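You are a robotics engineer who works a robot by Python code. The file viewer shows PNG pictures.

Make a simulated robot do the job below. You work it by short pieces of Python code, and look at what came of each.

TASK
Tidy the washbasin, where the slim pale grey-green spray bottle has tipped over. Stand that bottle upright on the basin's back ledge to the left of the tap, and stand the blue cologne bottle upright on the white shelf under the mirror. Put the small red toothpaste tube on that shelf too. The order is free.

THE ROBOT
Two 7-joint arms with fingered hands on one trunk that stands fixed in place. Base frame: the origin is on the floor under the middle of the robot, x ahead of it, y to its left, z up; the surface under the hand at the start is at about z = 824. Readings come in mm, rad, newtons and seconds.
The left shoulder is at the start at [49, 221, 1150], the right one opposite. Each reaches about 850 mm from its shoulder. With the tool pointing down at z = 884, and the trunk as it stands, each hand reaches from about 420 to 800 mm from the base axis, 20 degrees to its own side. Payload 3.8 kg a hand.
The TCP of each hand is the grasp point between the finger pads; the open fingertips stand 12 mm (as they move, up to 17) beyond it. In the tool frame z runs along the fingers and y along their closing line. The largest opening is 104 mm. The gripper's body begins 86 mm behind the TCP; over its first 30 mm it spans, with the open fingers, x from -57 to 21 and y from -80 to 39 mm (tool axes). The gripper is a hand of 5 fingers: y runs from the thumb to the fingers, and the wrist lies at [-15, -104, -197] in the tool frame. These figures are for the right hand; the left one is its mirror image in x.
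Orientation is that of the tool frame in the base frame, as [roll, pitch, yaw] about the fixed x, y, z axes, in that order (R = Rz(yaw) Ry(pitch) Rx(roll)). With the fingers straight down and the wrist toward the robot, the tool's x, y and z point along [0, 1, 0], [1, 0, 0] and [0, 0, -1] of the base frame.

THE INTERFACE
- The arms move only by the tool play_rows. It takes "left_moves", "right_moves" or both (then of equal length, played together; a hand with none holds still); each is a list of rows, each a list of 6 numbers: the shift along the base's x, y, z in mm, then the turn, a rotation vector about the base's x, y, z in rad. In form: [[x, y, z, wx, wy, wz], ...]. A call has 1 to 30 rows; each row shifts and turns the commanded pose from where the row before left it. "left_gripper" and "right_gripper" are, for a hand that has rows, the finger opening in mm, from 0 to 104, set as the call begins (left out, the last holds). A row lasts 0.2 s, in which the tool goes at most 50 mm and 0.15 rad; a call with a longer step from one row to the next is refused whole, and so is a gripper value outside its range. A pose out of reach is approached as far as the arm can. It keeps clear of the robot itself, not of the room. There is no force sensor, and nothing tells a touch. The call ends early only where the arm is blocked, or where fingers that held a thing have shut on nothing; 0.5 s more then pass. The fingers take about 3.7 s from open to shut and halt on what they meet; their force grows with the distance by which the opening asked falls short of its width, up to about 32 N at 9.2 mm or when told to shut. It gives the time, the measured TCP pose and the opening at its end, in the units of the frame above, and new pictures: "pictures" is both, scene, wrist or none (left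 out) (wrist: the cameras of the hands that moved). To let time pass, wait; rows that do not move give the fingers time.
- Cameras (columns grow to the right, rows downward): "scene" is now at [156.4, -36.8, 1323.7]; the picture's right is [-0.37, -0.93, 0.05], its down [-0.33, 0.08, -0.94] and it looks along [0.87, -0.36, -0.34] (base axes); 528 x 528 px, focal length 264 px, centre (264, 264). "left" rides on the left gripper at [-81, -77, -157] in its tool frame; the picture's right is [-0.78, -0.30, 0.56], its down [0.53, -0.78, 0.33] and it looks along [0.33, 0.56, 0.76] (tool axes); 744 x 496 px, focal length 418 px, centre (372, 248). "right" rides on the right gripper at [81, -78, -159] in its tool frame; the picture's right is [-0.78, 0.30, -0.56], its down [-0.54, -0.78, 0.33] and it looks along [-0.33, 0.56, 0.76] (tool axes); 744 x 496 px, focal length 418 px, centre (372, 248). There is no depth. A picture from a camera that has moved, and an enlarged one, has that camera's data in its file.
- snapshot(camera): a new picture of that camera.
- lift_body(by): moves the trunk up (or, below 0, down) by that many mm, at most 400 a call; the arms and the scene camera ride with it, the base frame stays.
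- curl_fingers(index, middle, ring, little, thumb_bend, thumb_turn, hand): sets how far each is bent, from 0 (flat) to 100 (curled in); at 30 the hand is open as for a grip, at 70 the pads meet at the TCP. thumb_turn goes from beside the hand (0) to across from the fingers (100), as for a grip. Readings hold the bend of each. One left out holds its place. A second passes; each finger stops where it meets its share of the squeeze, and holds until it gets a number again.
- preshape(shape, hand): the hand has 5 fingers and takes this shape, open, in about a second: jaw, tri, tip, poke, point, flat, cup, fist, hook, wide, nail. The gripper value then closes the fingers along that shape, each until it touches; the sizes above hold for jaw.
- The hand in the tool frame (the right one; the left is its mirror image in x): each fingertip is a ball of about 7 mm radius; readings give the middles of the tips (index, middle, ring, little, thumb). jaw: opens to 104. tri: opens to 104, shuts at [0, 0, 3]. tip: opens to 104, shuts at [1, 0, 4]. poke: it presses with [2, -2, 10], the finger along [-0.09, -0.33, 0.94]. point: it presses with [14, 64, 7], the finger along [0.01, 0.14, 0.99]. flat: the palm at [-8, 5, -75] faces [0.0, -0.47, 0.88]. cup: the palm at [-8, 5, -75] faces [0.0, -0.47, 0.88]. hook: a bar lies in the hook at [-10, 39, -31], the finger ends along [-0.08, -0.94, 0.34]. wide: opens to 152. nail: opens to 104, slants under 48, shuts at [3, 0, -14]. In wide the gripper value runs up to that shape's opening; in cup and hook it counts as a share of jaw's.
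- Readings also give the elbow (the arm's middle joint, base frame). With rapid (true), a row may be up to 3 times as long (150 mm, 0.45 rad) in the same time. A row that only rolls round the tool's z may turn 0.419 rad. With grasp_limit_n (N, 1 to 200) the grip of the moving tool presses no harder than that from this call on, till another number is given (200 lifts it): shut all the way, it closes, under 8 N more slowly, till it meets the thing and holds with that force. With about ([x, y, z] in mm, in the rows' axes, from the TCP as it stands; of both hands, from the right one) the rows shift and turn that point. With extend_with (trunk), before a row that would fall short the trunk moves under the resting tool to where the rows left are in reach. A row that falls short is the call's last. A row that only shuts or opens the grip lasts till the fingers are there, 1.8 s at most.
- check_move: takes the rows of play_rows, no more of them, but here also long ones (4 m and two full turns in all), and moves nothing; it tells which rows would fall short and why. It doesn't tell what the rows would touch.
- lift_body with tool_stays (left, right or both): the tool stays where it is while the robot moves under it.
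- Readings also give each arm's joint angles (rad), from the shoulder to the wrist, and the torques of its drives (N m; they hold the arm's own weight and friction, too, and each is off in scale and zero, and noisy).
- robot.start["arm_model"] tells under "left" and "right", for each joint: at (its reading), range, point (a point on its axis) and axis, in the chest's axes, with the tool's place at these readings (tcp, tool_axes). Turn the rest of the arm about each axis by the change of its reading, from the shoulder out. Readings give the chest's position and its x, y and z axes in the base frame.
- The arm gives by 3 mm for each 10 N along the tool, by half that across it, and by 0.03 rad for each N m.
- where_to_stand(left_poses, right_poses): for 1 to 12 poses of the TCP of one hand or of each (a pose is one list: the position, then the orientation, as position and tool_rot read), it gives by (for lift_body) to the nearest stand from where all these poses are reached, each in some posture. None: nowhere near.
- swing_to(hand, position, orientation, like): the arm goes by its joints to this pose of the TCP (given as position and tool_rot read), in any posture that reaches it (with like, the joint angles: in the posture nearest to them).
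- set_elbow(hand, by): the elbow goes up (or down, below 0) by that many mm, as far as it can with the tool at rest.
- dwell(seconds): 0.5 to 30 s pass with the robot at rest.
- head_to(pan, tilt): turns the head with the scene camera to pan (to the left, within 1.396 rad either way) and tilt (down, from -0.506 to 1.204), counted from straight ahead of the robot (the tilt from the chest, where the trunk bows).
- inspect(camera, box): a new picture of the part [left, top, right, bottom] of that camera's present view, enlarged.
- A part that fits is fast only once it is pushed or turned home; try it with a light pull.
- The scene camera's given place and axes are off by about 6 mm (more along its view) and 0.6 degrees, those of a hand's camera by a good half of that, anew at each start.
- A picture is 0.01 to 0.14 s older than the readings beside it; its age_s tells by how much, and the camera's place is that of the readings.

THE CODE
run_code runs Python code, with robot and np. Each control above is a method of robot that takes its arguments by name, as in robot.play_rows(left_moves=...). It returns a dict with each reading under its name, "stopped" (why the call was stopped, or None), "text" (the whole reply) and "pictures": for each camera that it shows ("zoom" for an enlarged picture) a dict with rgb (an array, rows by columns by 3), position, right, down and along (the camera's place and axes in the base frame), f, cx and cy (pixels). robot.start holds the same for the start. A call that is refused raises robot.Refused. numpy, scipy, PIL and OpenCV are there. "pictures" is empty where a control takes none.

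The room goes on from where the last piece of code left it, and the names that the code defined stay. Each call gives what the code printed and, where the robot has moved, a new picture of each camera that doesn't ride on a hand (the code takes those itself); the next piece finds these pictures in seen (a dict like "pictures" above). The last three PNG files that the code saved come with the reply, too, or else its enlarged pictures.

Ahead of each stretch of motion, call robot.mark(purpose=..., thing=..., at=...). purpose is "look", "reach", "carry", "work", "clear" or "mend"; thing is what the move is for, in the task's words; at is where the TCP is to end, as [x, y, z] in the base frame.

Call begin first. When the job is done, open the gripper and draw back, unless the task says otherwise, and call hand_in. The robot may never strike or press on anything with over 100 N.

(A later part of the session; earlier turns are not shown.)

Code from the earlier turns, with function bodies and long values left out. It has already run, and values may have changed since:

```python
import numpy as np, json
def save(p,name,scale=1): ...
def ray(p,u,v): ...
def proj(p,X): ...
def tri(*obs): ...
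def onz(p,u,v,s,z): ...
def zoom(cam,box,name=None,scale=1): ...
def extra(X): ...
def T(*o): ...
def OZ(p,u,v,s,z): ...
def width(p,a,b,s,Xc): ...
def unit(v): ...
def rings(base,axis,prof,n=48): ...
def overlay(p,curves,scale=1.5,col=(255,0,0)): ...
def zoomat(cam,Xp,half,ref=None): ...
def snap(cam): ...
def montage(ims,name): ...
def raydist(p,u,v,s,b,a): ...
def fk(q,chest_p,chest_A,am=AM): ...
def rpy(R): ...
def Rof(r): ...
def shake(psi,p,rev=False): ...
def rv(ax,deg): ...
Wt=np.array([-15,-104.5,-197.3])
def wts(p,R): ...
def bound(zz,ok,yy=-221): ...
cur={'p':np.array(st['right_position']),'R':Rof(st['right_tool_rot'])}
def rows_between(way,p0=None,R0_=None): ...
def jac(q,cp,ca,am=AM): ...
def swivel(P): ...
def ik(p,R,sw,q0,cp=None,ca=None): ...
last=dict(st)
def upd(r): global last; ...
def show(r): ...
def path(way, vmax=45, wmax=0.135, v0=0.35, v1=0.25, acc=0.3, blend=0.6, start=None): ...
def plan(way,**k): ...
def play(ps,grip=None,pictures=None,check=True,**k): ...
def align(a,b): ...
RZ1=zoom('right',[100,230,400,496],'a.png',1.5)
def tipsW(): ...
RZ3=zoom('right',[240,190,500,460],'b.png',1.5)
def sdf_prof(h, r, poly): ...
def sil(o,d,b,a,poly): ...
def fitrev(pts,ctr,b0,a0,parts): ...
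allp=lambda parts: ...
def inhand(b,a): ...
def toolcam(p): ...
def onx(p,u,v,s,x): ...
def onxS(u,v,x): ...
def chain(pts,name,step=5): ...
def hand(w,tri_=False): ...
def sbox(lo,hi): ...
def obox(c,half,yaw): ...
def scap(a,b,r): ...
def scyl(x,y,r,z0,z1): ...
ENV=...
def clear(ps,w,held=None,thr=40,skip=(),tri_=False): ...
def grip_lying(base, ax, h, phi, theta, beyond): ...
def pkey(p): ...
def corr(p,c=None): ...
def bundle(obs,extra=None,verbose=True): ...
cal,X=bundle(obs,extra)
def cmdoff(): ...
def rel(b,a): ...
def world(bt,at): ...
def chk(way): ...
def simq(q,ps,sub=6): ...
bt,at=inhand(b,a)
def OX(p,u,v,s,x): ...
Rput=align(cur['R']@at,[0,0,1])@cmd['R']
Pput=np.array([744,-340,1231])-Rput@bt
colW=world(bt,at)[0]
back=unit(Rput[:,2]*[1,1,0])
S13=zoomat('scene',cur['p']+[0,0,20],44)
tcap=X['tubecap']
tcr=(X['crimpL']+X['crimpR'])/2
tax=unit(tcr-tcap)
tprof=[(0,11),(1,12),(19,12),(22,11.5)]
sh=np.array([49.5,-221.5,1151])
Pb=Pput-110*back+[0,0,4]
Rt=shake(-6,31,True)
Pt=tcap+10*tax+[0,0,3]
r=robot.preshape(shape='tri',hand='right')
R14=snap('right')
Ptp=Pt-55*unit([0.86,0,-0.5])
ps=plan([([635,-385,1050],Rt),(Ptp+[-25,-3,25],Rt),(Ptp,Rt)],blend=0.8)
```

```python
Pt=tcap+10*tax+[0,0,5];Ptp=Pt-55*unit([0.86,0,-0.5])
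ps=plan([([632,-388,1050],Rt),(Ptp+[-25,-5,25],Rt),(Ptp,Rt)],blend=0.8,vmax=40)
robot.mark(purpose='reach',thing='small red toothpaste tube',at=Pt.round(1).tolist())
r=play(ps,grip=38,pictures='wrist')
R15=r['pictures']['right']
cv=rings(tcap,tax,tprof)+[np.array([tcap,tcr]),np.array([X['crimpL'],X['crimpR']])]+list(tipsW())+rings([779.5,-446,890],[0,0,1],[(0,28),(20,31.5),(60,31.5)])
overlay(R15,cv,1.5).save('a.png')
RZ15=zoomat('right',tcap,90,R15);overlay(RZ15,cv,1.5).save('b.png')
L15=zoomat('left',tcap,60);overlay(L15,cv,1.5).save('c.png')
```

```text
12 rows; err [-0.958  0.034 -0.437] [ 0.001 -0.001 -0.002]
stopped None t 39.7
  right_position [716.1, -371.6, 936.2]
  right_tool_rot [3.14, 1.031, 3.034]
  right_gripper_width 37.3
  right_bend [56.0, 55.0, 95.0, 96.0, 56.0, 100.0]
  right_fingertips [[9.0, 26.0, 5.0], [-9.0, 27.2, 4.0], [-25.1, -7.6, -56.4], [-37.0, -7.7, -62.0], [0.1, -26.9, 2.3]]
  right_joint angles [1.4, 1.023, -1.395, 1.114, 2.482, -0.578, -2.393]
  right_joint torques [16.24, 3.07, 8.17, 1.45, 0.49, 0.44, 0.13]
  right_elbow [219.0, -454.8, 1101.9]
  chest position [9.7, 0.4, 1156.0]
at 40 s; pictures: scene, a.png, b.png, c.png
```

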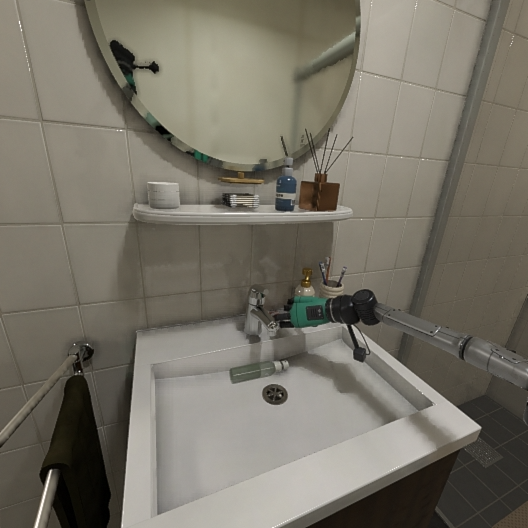

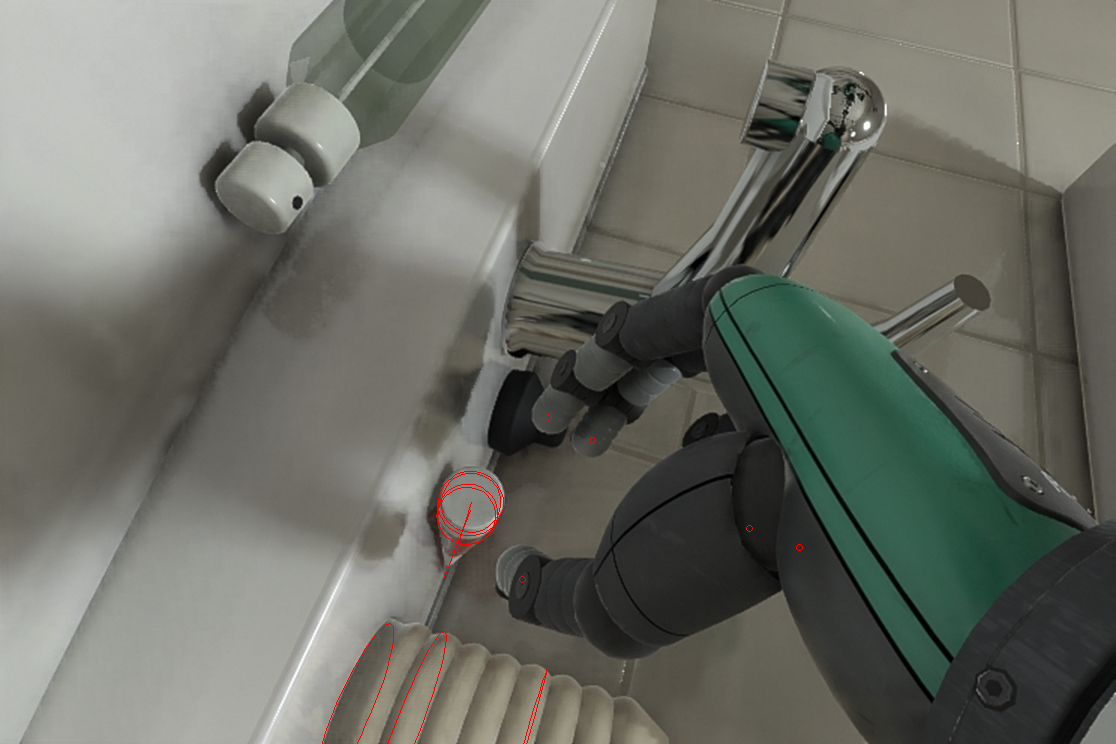

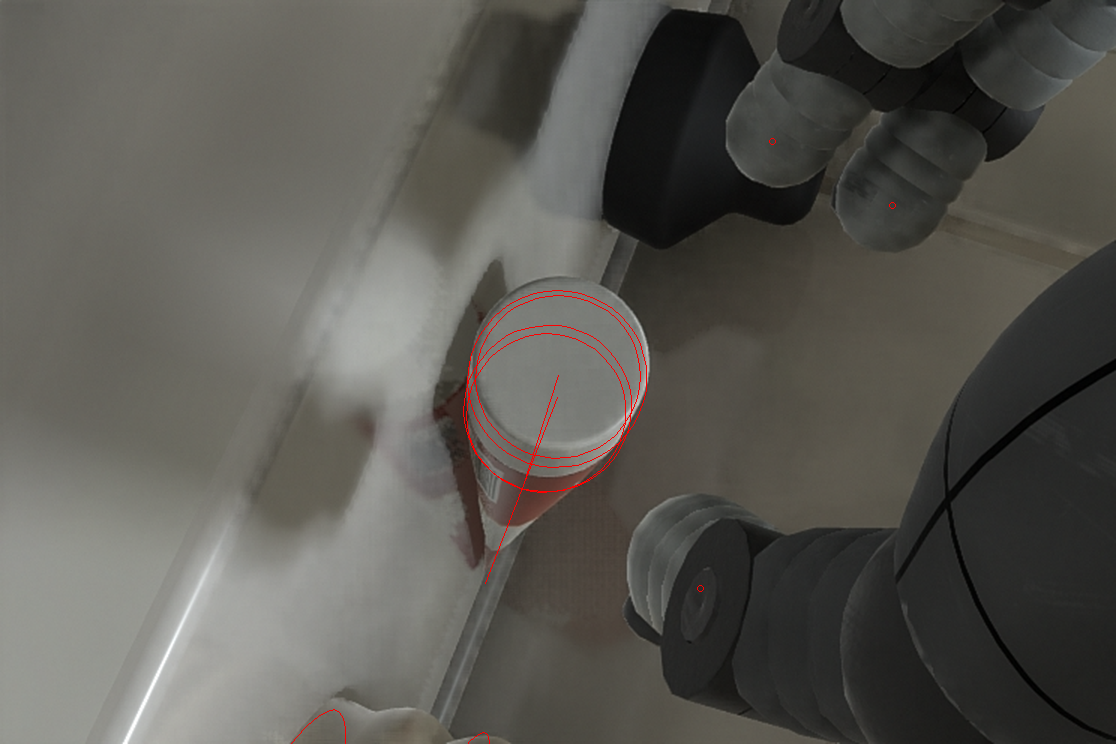

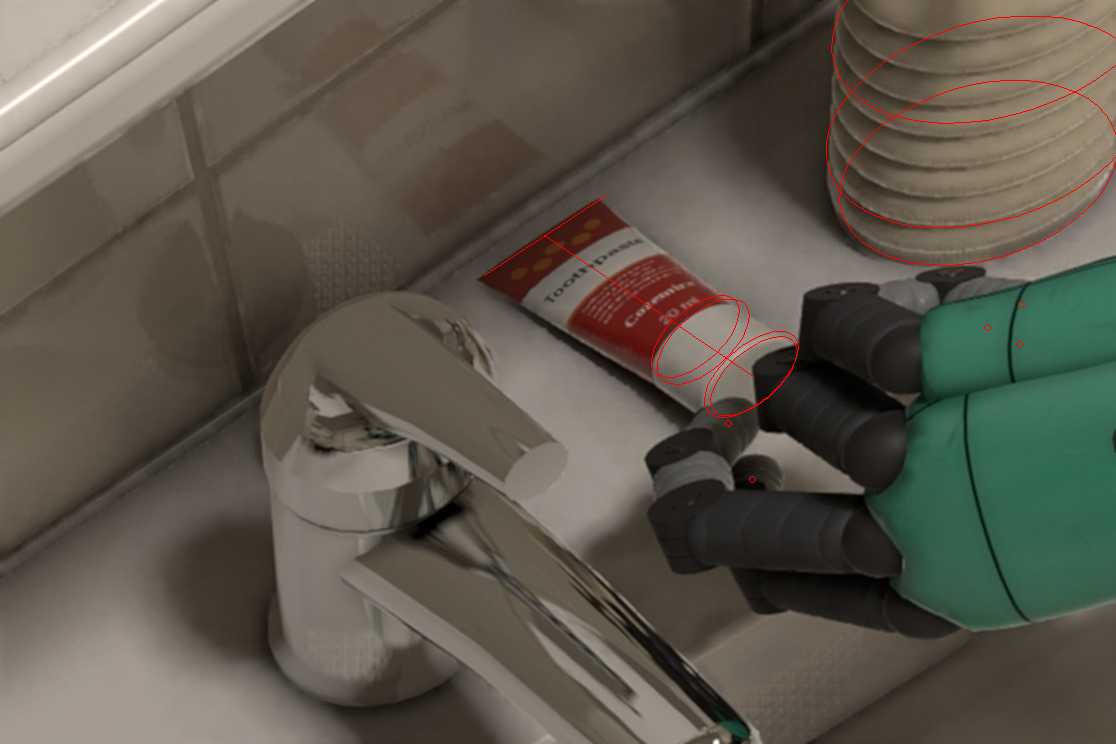

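```python
Pt=Pt+[0,0.6,0.5]
r=play(plan([(Pt,Rt)],vmax=18,v1=0.2),pictures='wrist')
R16=r['pictures']['right']
RZ16=zoom('right',[260,230,530,410],'a.png',1.5)
L16=zoomat('left',tcap,60);save(L16,'b.png',1.5)
S16=zoomat('scene',tcap,44);save(S16,'c.png',2)
rel(tcap,tax)
```

```text
6 rows; err [ 0.294  0.734 -0.692] [ 0.001 -0.001 -0.002]
stopped None t 41.3
  right_position [764.9, -370.3, 908.8]
  right_tool_rot [3.14, 1.031, 3.034]
  right_gripper_width 37.3
  right_bend [56.0, 55.0, 95.0, 96.0, 56.0, 100.0]
  right_fingertips [[9.0, 26.0, 5.0], [-9.0, 27.2, 4.0], [-25.1, -7.6, -56.4], [-37.0, -7.7, -62.0], [0.1, -26.9, 2.3]]
  right_joint angles [1.358, 0.728, -1.239, 0.648, 2.449, -0.742, -2.546]
  right_joint torques [18.57, 2.63, 6.26, 2.18, 0.74, 0.22, 0.06]
  right_elbow [275.3, -396.1, 1078.8]
  chest position [9.8, 0.5, 1155.9]
13.6 [-0.8 27.2 -4.9] 27.7
19.4 [ 1.9 27.5 12. ] 30.1
-34.1 [ 7.7 -2.4 48.3] 49.0
-34.9 [ 9.8 -2.7 61.3] 62.1
8.8 [  0.6 -25.6   3.3] 25.8
at 41 s; pictures: scene, a.png, b.png, c.png
```

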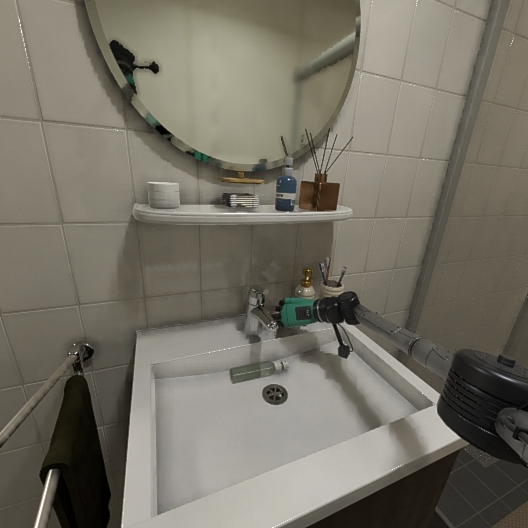

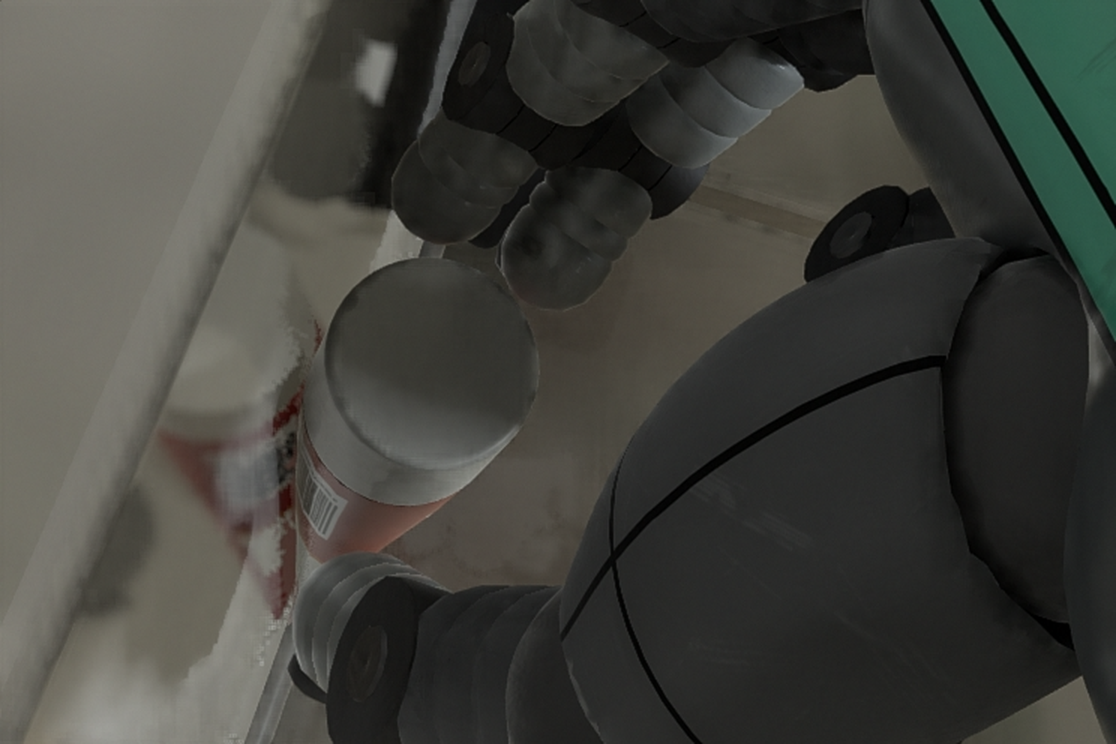

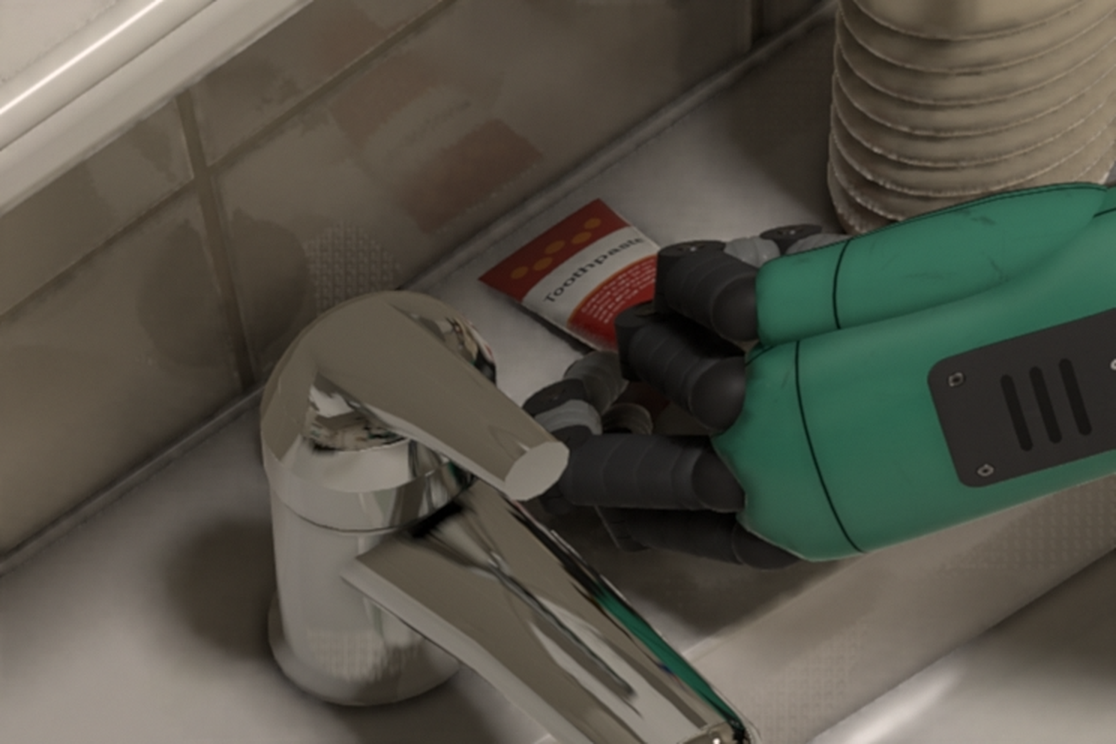

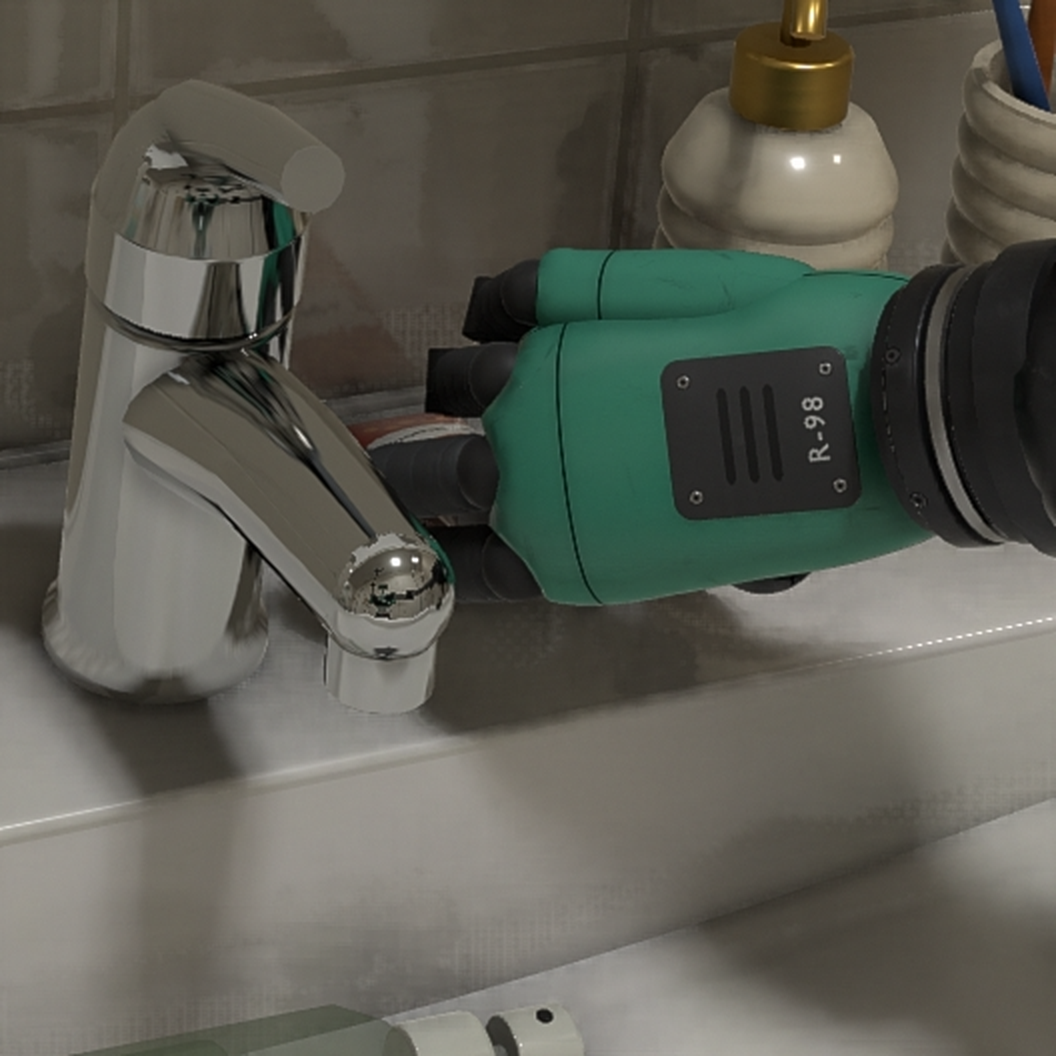

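```python
Pt2=Pt+[2.5,0,0]
r=play([(Pt2,Rt)]*5,grip=0,grasp_limit_n=12,pictures='wrist')
RZ17=zoom('right',[260,230,530,410],'a.png',1.5)
L17=zoomat('left',tcap,60);save(L17,'b.png',1.5)
rel(tcap,tax)
```

```text
5 rows; err [-0.506  0.934 -0.592] [ 0.001 -0.001 -0.003]
stopped None t 42.8
  right_position [766.6, -370.1, 908.9]
  right_tool_rot [3.14, 1.031, 3.033]
  right_gripper_width 15.1
  right_bend [62.0, 65.0, 97.0, 98.0, 64.0, 100.0]
  right_fingertips [[8.5, 17.0, 4.2], [-8.8, 14.0, 4.6], [-25.6, -7.0, -57.6], [-36.5, -8.1, -64.0], [0.1, -16.2, 2.9]]
  right_joint angles [1.363, 0.709, -1.236, 0.616, 2.447, -0.752, -2.555]
  right_joint torques [17.56, 2.8, 5.53, 2.21, 0.68, 0.17, 0.08]
  right_elbow [280.0, -388.5, 1078.5]
  chest position [9.7, 0.4, 1155.9]
13.8 [-0.7 18.5 -3.9] 18.9
20.2 [ 1.9 14.5 11.7] 18.8
-33.3 [ 7.9 -1.5 49.6] 50.3
-35.3 [ 9.9 -2.6 61.9] 62.8
12.1 [  0.6 -14.8   3.7] 15.3
at 43 s; pictures: scene, a.png, b.png
```

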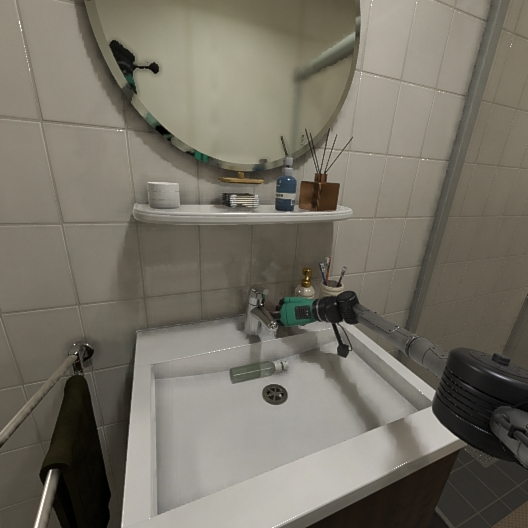

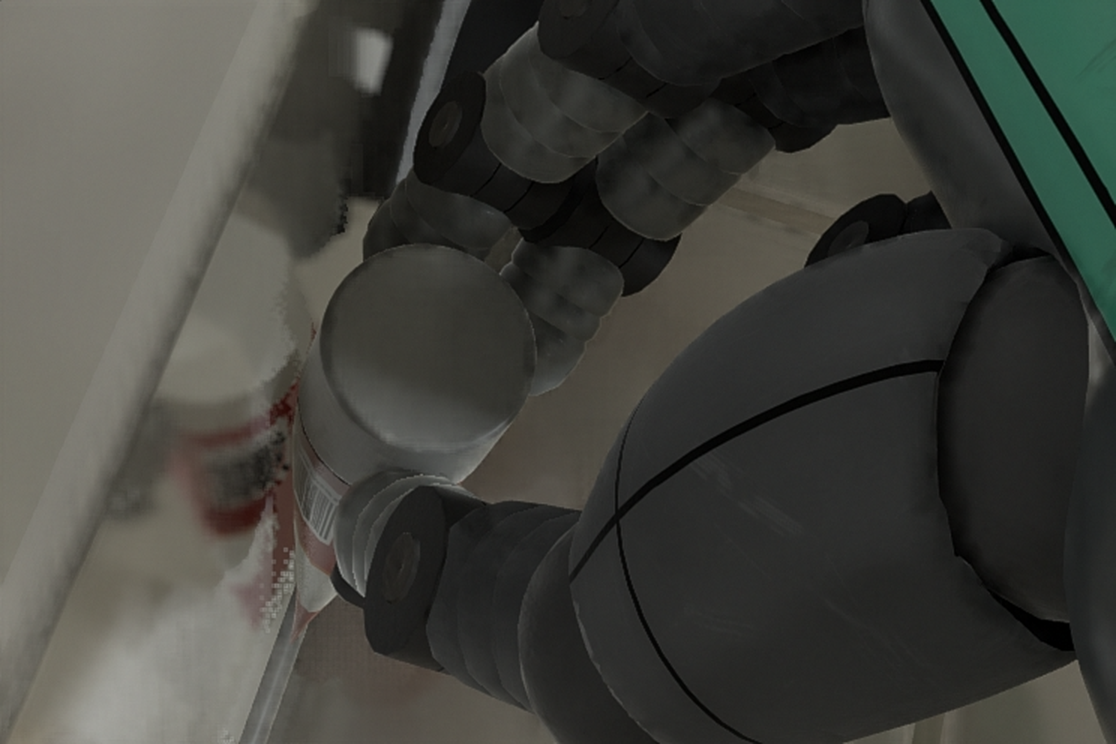

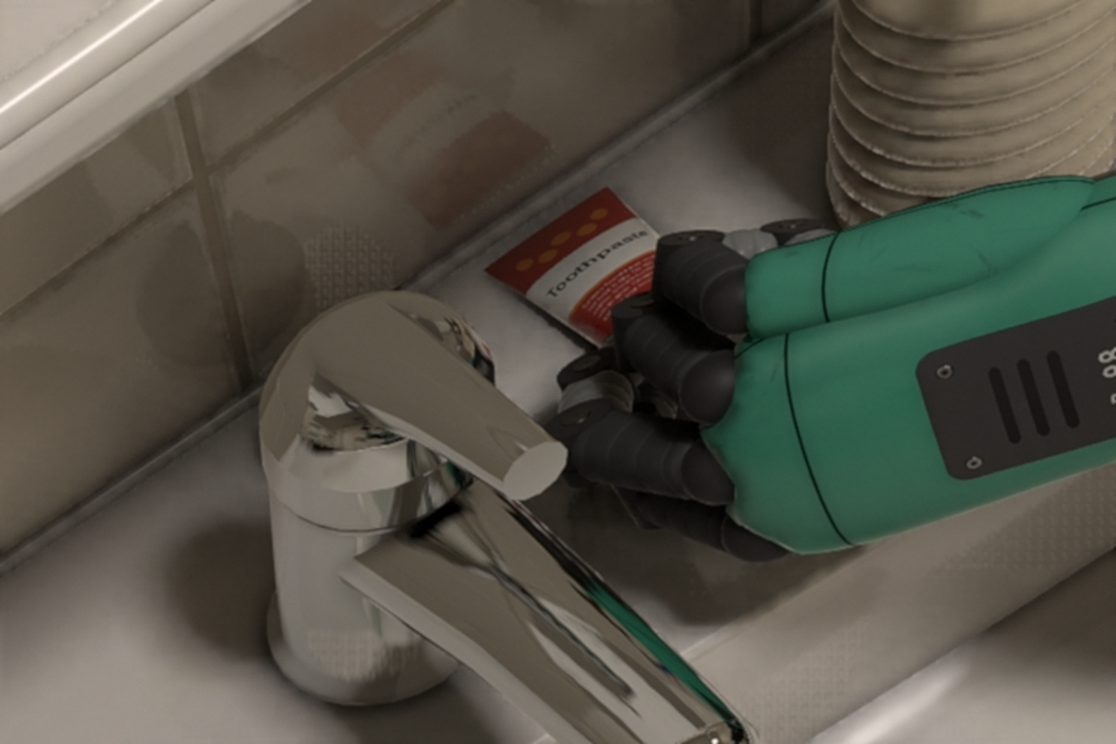

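```python
zgrip=cur['p'][2]-890.3;print(zgrip)
tb,ta=inhand(tcap+[2,1,0],unit(tcr+[2,-2,0]-tcap-[2,1,0]))
held=np.vstack(rings(tb,ta,tprof,12)+[np.array([cur['R'].T@(X[k]+[2,-2,0]-cur['p']) for k in ('crimpL','crimpR')])])
Ptput=np.array([738,-140,1231.5+zgrip])
robot.mark(purpose='carry',thing='small red toothpaste tube',at=Ptput.round(1).tolist())
ps=plan([(Pt2+[-6,0,12],Rt),(Pt2+[-50,-3,38],Rt)],vmax=20,v1=0.4,blend=0.4);print(clear(ps,20,held,tri_=True))
r=play(ps,pictures='wrist')
RZ18=zoom('right',[260,230,530,410],'a.png',1.5)
L18=zoomat('left',tcap,60);save(L18,'b.png',1.5)
```

```text
18.600000000000023
{'ledge': (6.9, 'held', 0), 'wall': (7.2, 'held', 0), 'tap': (12.8, 'middle', 0), 'soap': (16.4, 'thumb', 0), 'spout': (22.9, 'middle', 3), 'plug': (28.2, 'held', 2)}
6 rows; err [ 0.194  1.034 -1.092] [ 0.001 -0.001 -0.002]
stopped None t 45.4
  right_position [717.3, -373.0, 946.4]
  right_tool_rot [3.14, 1.031, 3.034]
  right_gripper_width 13.9
  right_bend [62.0, 67.0, 100.0, 100.0, 64.0, 100.0]
  right_fingertips [[9.7, 17.0, 3.8], [-9.5, 11.1, 3.3], [-24.5, -4.9, -64.6], [-36.9, -6.1, -71.1], [-0.1, -15.2, 3.2]]
  right_joint angles [1.349, 1.018, -1.272, 1.114, 2.36, -0.616, -2.316]
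  right_joint torques [16.3, 3.85, 8.61, 2.11, 0.56, 0.55, 0.11]
  right_elbow [217.1, -452.6, 1097.8]
  chest position [9.9, 0.4, 1155.9]
at 46 s; pictures: scene, a.png, b.png
```

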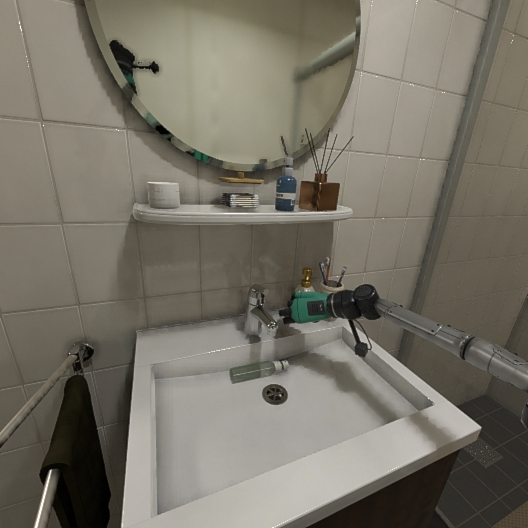

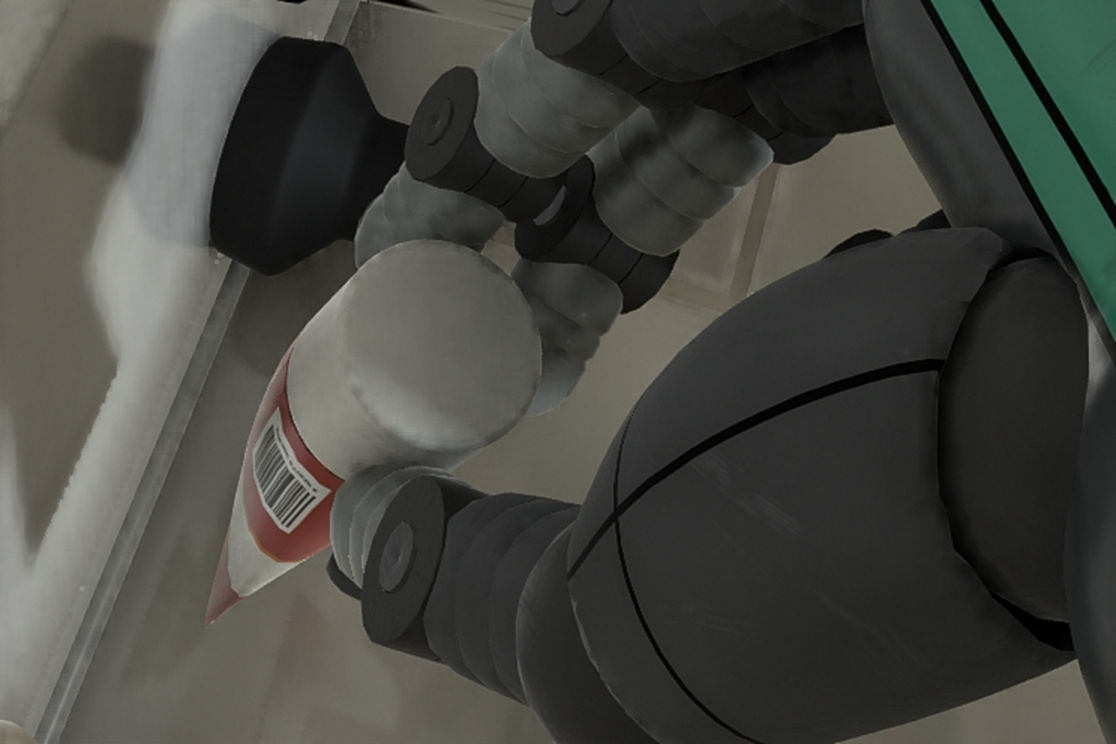

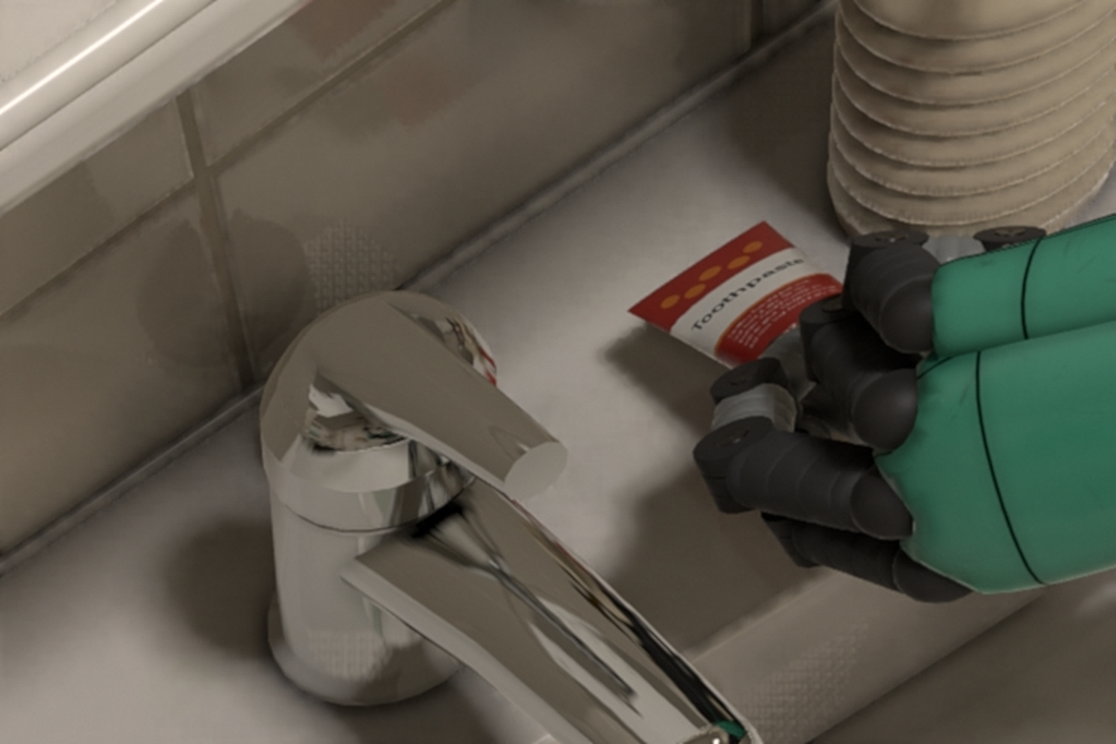

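```python
r=robot.dwell(seconds=1.5);upd(r);show(r)
RZ19=zoom('right',[260,230,530,410],'a.png',1.5)
L19=zoomat('left',tcap,60);save(L19,'b.png',1.5)
```

```text
stopped None t 47.1
  right_position [718.7, -372.3, 948.2]
  right_tool_rot [3.14, 1.031, 3.034]
  right_gripper_width 13.6
  right_bend [62.0, 68.0, 100.0, 100.0, 64.0, 100.0]
  right_fingertips [[9.9, 15.6, 4.4], [-9.5, 11.1, 3.3], [-24.5, -4.9, -64.6], [-36.9, -6.1, -71.1], [-0.1, -15.2, 3.2]]
  right_joint angles [1.349, 1.021, -1.274, 1.117, 2.358, -0.614, -2.314]
  right_joint torques [15.94, 3.33, 8.73, 1.55, 0.6, 0.48, 0.07]
  right_elbow [218.0, -454.3, 1098.7]
  chest position [9.9, 0.4, 1155.9]
at 47 s; pictures: scene, a.png, b.png
```

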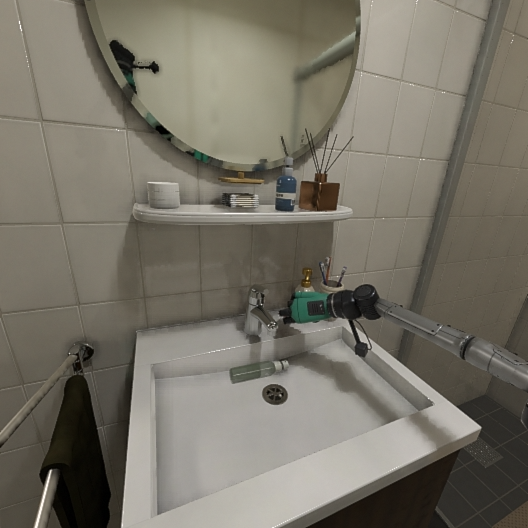

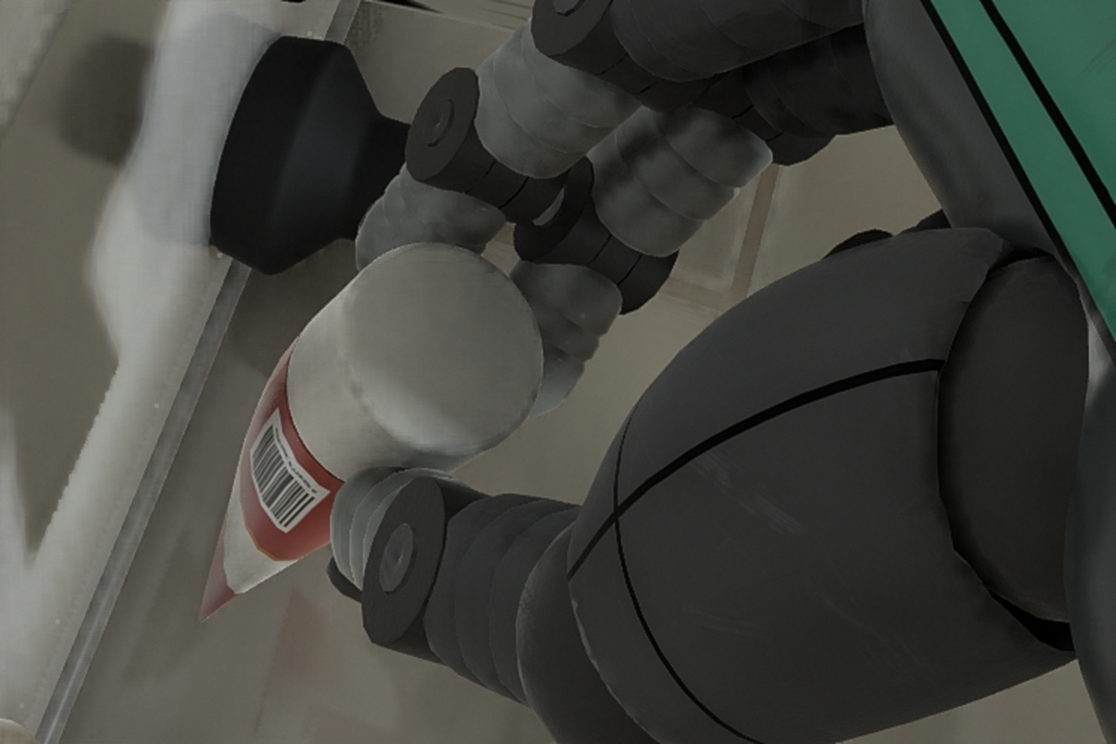

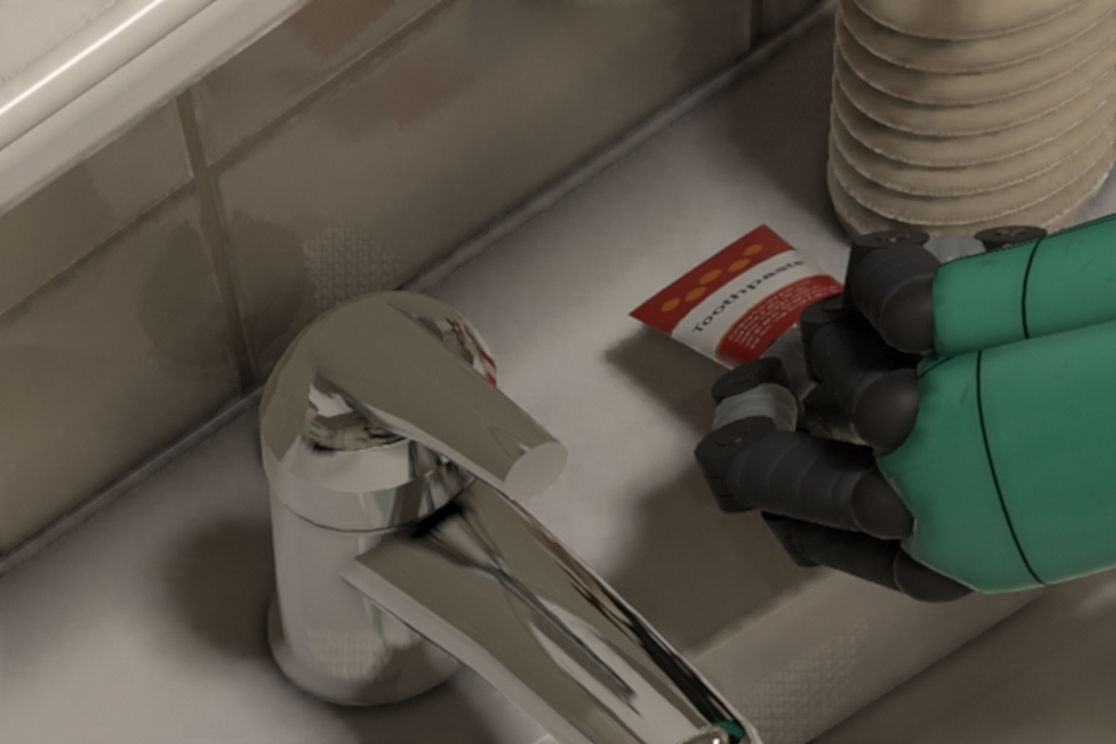

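```python
cR,res=T((RZ19,201,622,1.5),(L19,765,224,1.5));print(cR,res)
cL=OZ(L19,628,314,1.5,cR[2]);print(cL)
o,d=ray(corr(RZ19),447/1.5,348/1.5);ts=np.arange(120,260,0.2);Q=o+ts[:,None]*d;cm=(cR+cL)/2
tc=Q[np.argmin(abs(np.linalg.norm(Q-cm,axis=1)-83))];print(tc,unit(cm-tc),np.degrees(np.arcsin(unit(cm-tc)[2])))
tb,ta=inhand(tc,unit(cm-tc))
held=np.vstack(rings(tb,ta,tprof,16)+[np.array([cur['R'].T@(c-cur['p']) for c in (cL,cR)])])
for p in (22,24,26,28):
    R=shake(-6,p,True);H=held@R.T;print(p,H[:-2,2].min(),H[-2:],(np.array(last['right_fingertips'])@R.T)[:,2]-7.3)
Rtp=shake(-4,24,True);Ptput=np.array([738,-138,1252])
ps=plan([([620,-378,1030],Rt),([580,-290,1170],Rtp),([595,-165,1290],Rtp),(Ptput+[-55,0,32],Rtp),(Ptput+[0,0,14],Rtp)],blend=0.9,vmax=42)
print(len(ps),clear(ps,20,held,tri_=True),clear([(Ptput,Rtp)],44,held,tri_=True),chk(ps+[(Ptput,Rtp)]))
print(simq(last['right_joint angles'],ps).round(2)[::3])
```

```text
[ 783.6 -394.8  919.1] [0.2, 0.2]
[ 783.3 -358.9  919.1]
[ 704.994 -371.776  945.521] [ 0.946 -0.061 -0.319] -18.575786234536036
22 -19.788200636909945 [[ 68.314  13.081 -19.015]
 [ 68.614 -22.813 -18.349]] [-18.127   0.272  39.616  53.548  -8.406]
24 -20.007347252743095 [[ 67.614  13.154 -21.327]
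 [ 67.935 -22.742 -20.803]] [-18.134   0.036  41.357  55.329  -8.51 ]
26 -20.202117997844372 [[ 66.834  13.236 -23.613]
 [ 67.17  -22.661 -23.231]] [-18.127  -0.208  43.039  57.034  -8.613]
28 -20.37227557406299 [[ 65.975  13.327 -25.87 ]
 [ 66.322 -22.572 -25.631]] [-18.107  -0.461  44.66   58.66   -8.714]
18 {'shelf': (12.7, 'held', 17), 'soap': (18.3, 'held', 0), 'cream': (21.9, 'held', 16), 'swab': (24.7, 'thumb', 17), 'spout': (24.8, 'middle', 0), 'wall': (37.3, 'held', 17), 'ledge': (37.8, 'held', 0)} {'shelf': (-1.3, 'held', 0), 'swab': (16.4, 'thumb', 0), 'cream': (20.5, 'middle', 0), 'wall': (37.3, 'held', 0)} every row is in reach
[[ 1.36  1.07 -1.28  1.19  2.34 -0.61 -2.27 85.41]
 [ 1.46  1.37 -1.32  1.6   2.23 -0.58 -2.02 87.47]
 [ 1.61  1.46 -1.26  1.86  1.99 -0.61 -1.66 82.82]
 [ 1.79  1.31 -1.2   1.92  1.72 -0.74 -1.27 77.16]
 [ 1.94  1.   -1.2   1.75  1.55 -0.89 -1.06 75.58]
 [ 1.92  0.7  -1.23  1.33  1.56 -0.83 -1.25 74.83]]
at 47 s; pictures: scene
```

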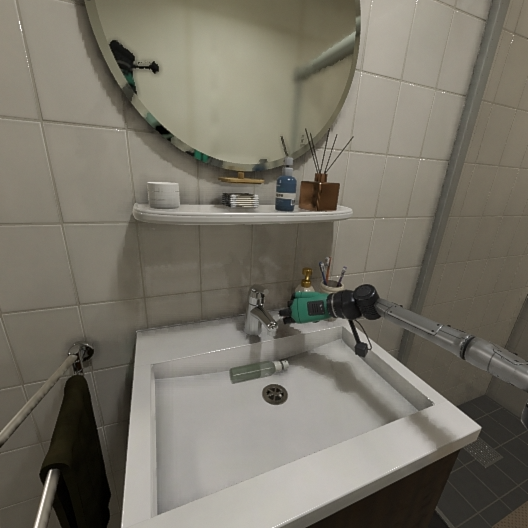

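```python
Ptput=np.array([738,-138,1252.])
ps=plan([([620,-378,1030],Rt),([578,-290,1170],Rtp),([590,-165,1292],Rtp),(Ptput+[-55,0,34],Rtp),(Ptput+[0,0,16],Rtp),(Ptput+[0,0,4],Rtp)],blend=0.6,vmax=40,v1=0.15,acc=0.22)+[(Ptput,Rtp)]
print(len(ps),clear(ps[:-4],20,held,tri_=True),np.array([p for p,_ in ps[-6:]]).round(0))
robot.mark(purpose='carry',thing='small red toothpaste tube',at=Ptput.round(1).tolist())
r=play(ps,pictures='wrist')
RZ20=zoom('right',[260,230,530,410],'a.png',1.5)
L20=zoomat('left',Ptput+[20,0,0],90);save(L20,'b.png',1.5)
S20=zoomat('scene',Ptput,44);save(S20,'c.png',2)
```

```text
21 {'soap': (18.2, 'held', 0), 'shelf': (23.1, 'held', 16), 'spout': (24.8, 'middle', 0), 'cream': (25.0, 'held', 16), 'swab': (29.2, 'held', 16), 'ledge': (37.5, 'held', 0)} [[ 679. -141. 1284.]
 [ 708. -138. 1276.]
 [ 726. -138. 1267.]
 [ 735. -138. 1259.]
 [ 738. -138. 1256.]
 [ 738. -138. 1252.]]
21 rows; err [ 1.   1.3 -0.4] [ 0.001 -0.     0.004]
stopped None t 51.5
  right_position [739.0, -136.7, 1251.6]
  right_tool_rot [3.14, 1.152, 3.074]
  right_gripper_width 13.5
  right_bend [62.0, 67.0, 100.0, 100.0, 64.0, 100.0]
  right_fingertips [[9.9, 15.6, 4.4], [-9.5, 11.1, 3.3], [-24.5, -4.9, -64.6], [-36.9, -6.1, -71.1], [0.3, -15.7, 3.3]]
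  right_joint angles [1.868, 0.627, -1.215, 1.21, 1.566, -0.794, -1.34]
  right_joint torques [17.87, -0.15, 7.89, 1.33, -0.01, 1.04, 0.11]
  right_elbow [298.3, -370.8, 1200.1]
  chest position [10.2, -1.1, 1154.6]
at 52 s; pictures: scene, a.png, b.png, c.png
```

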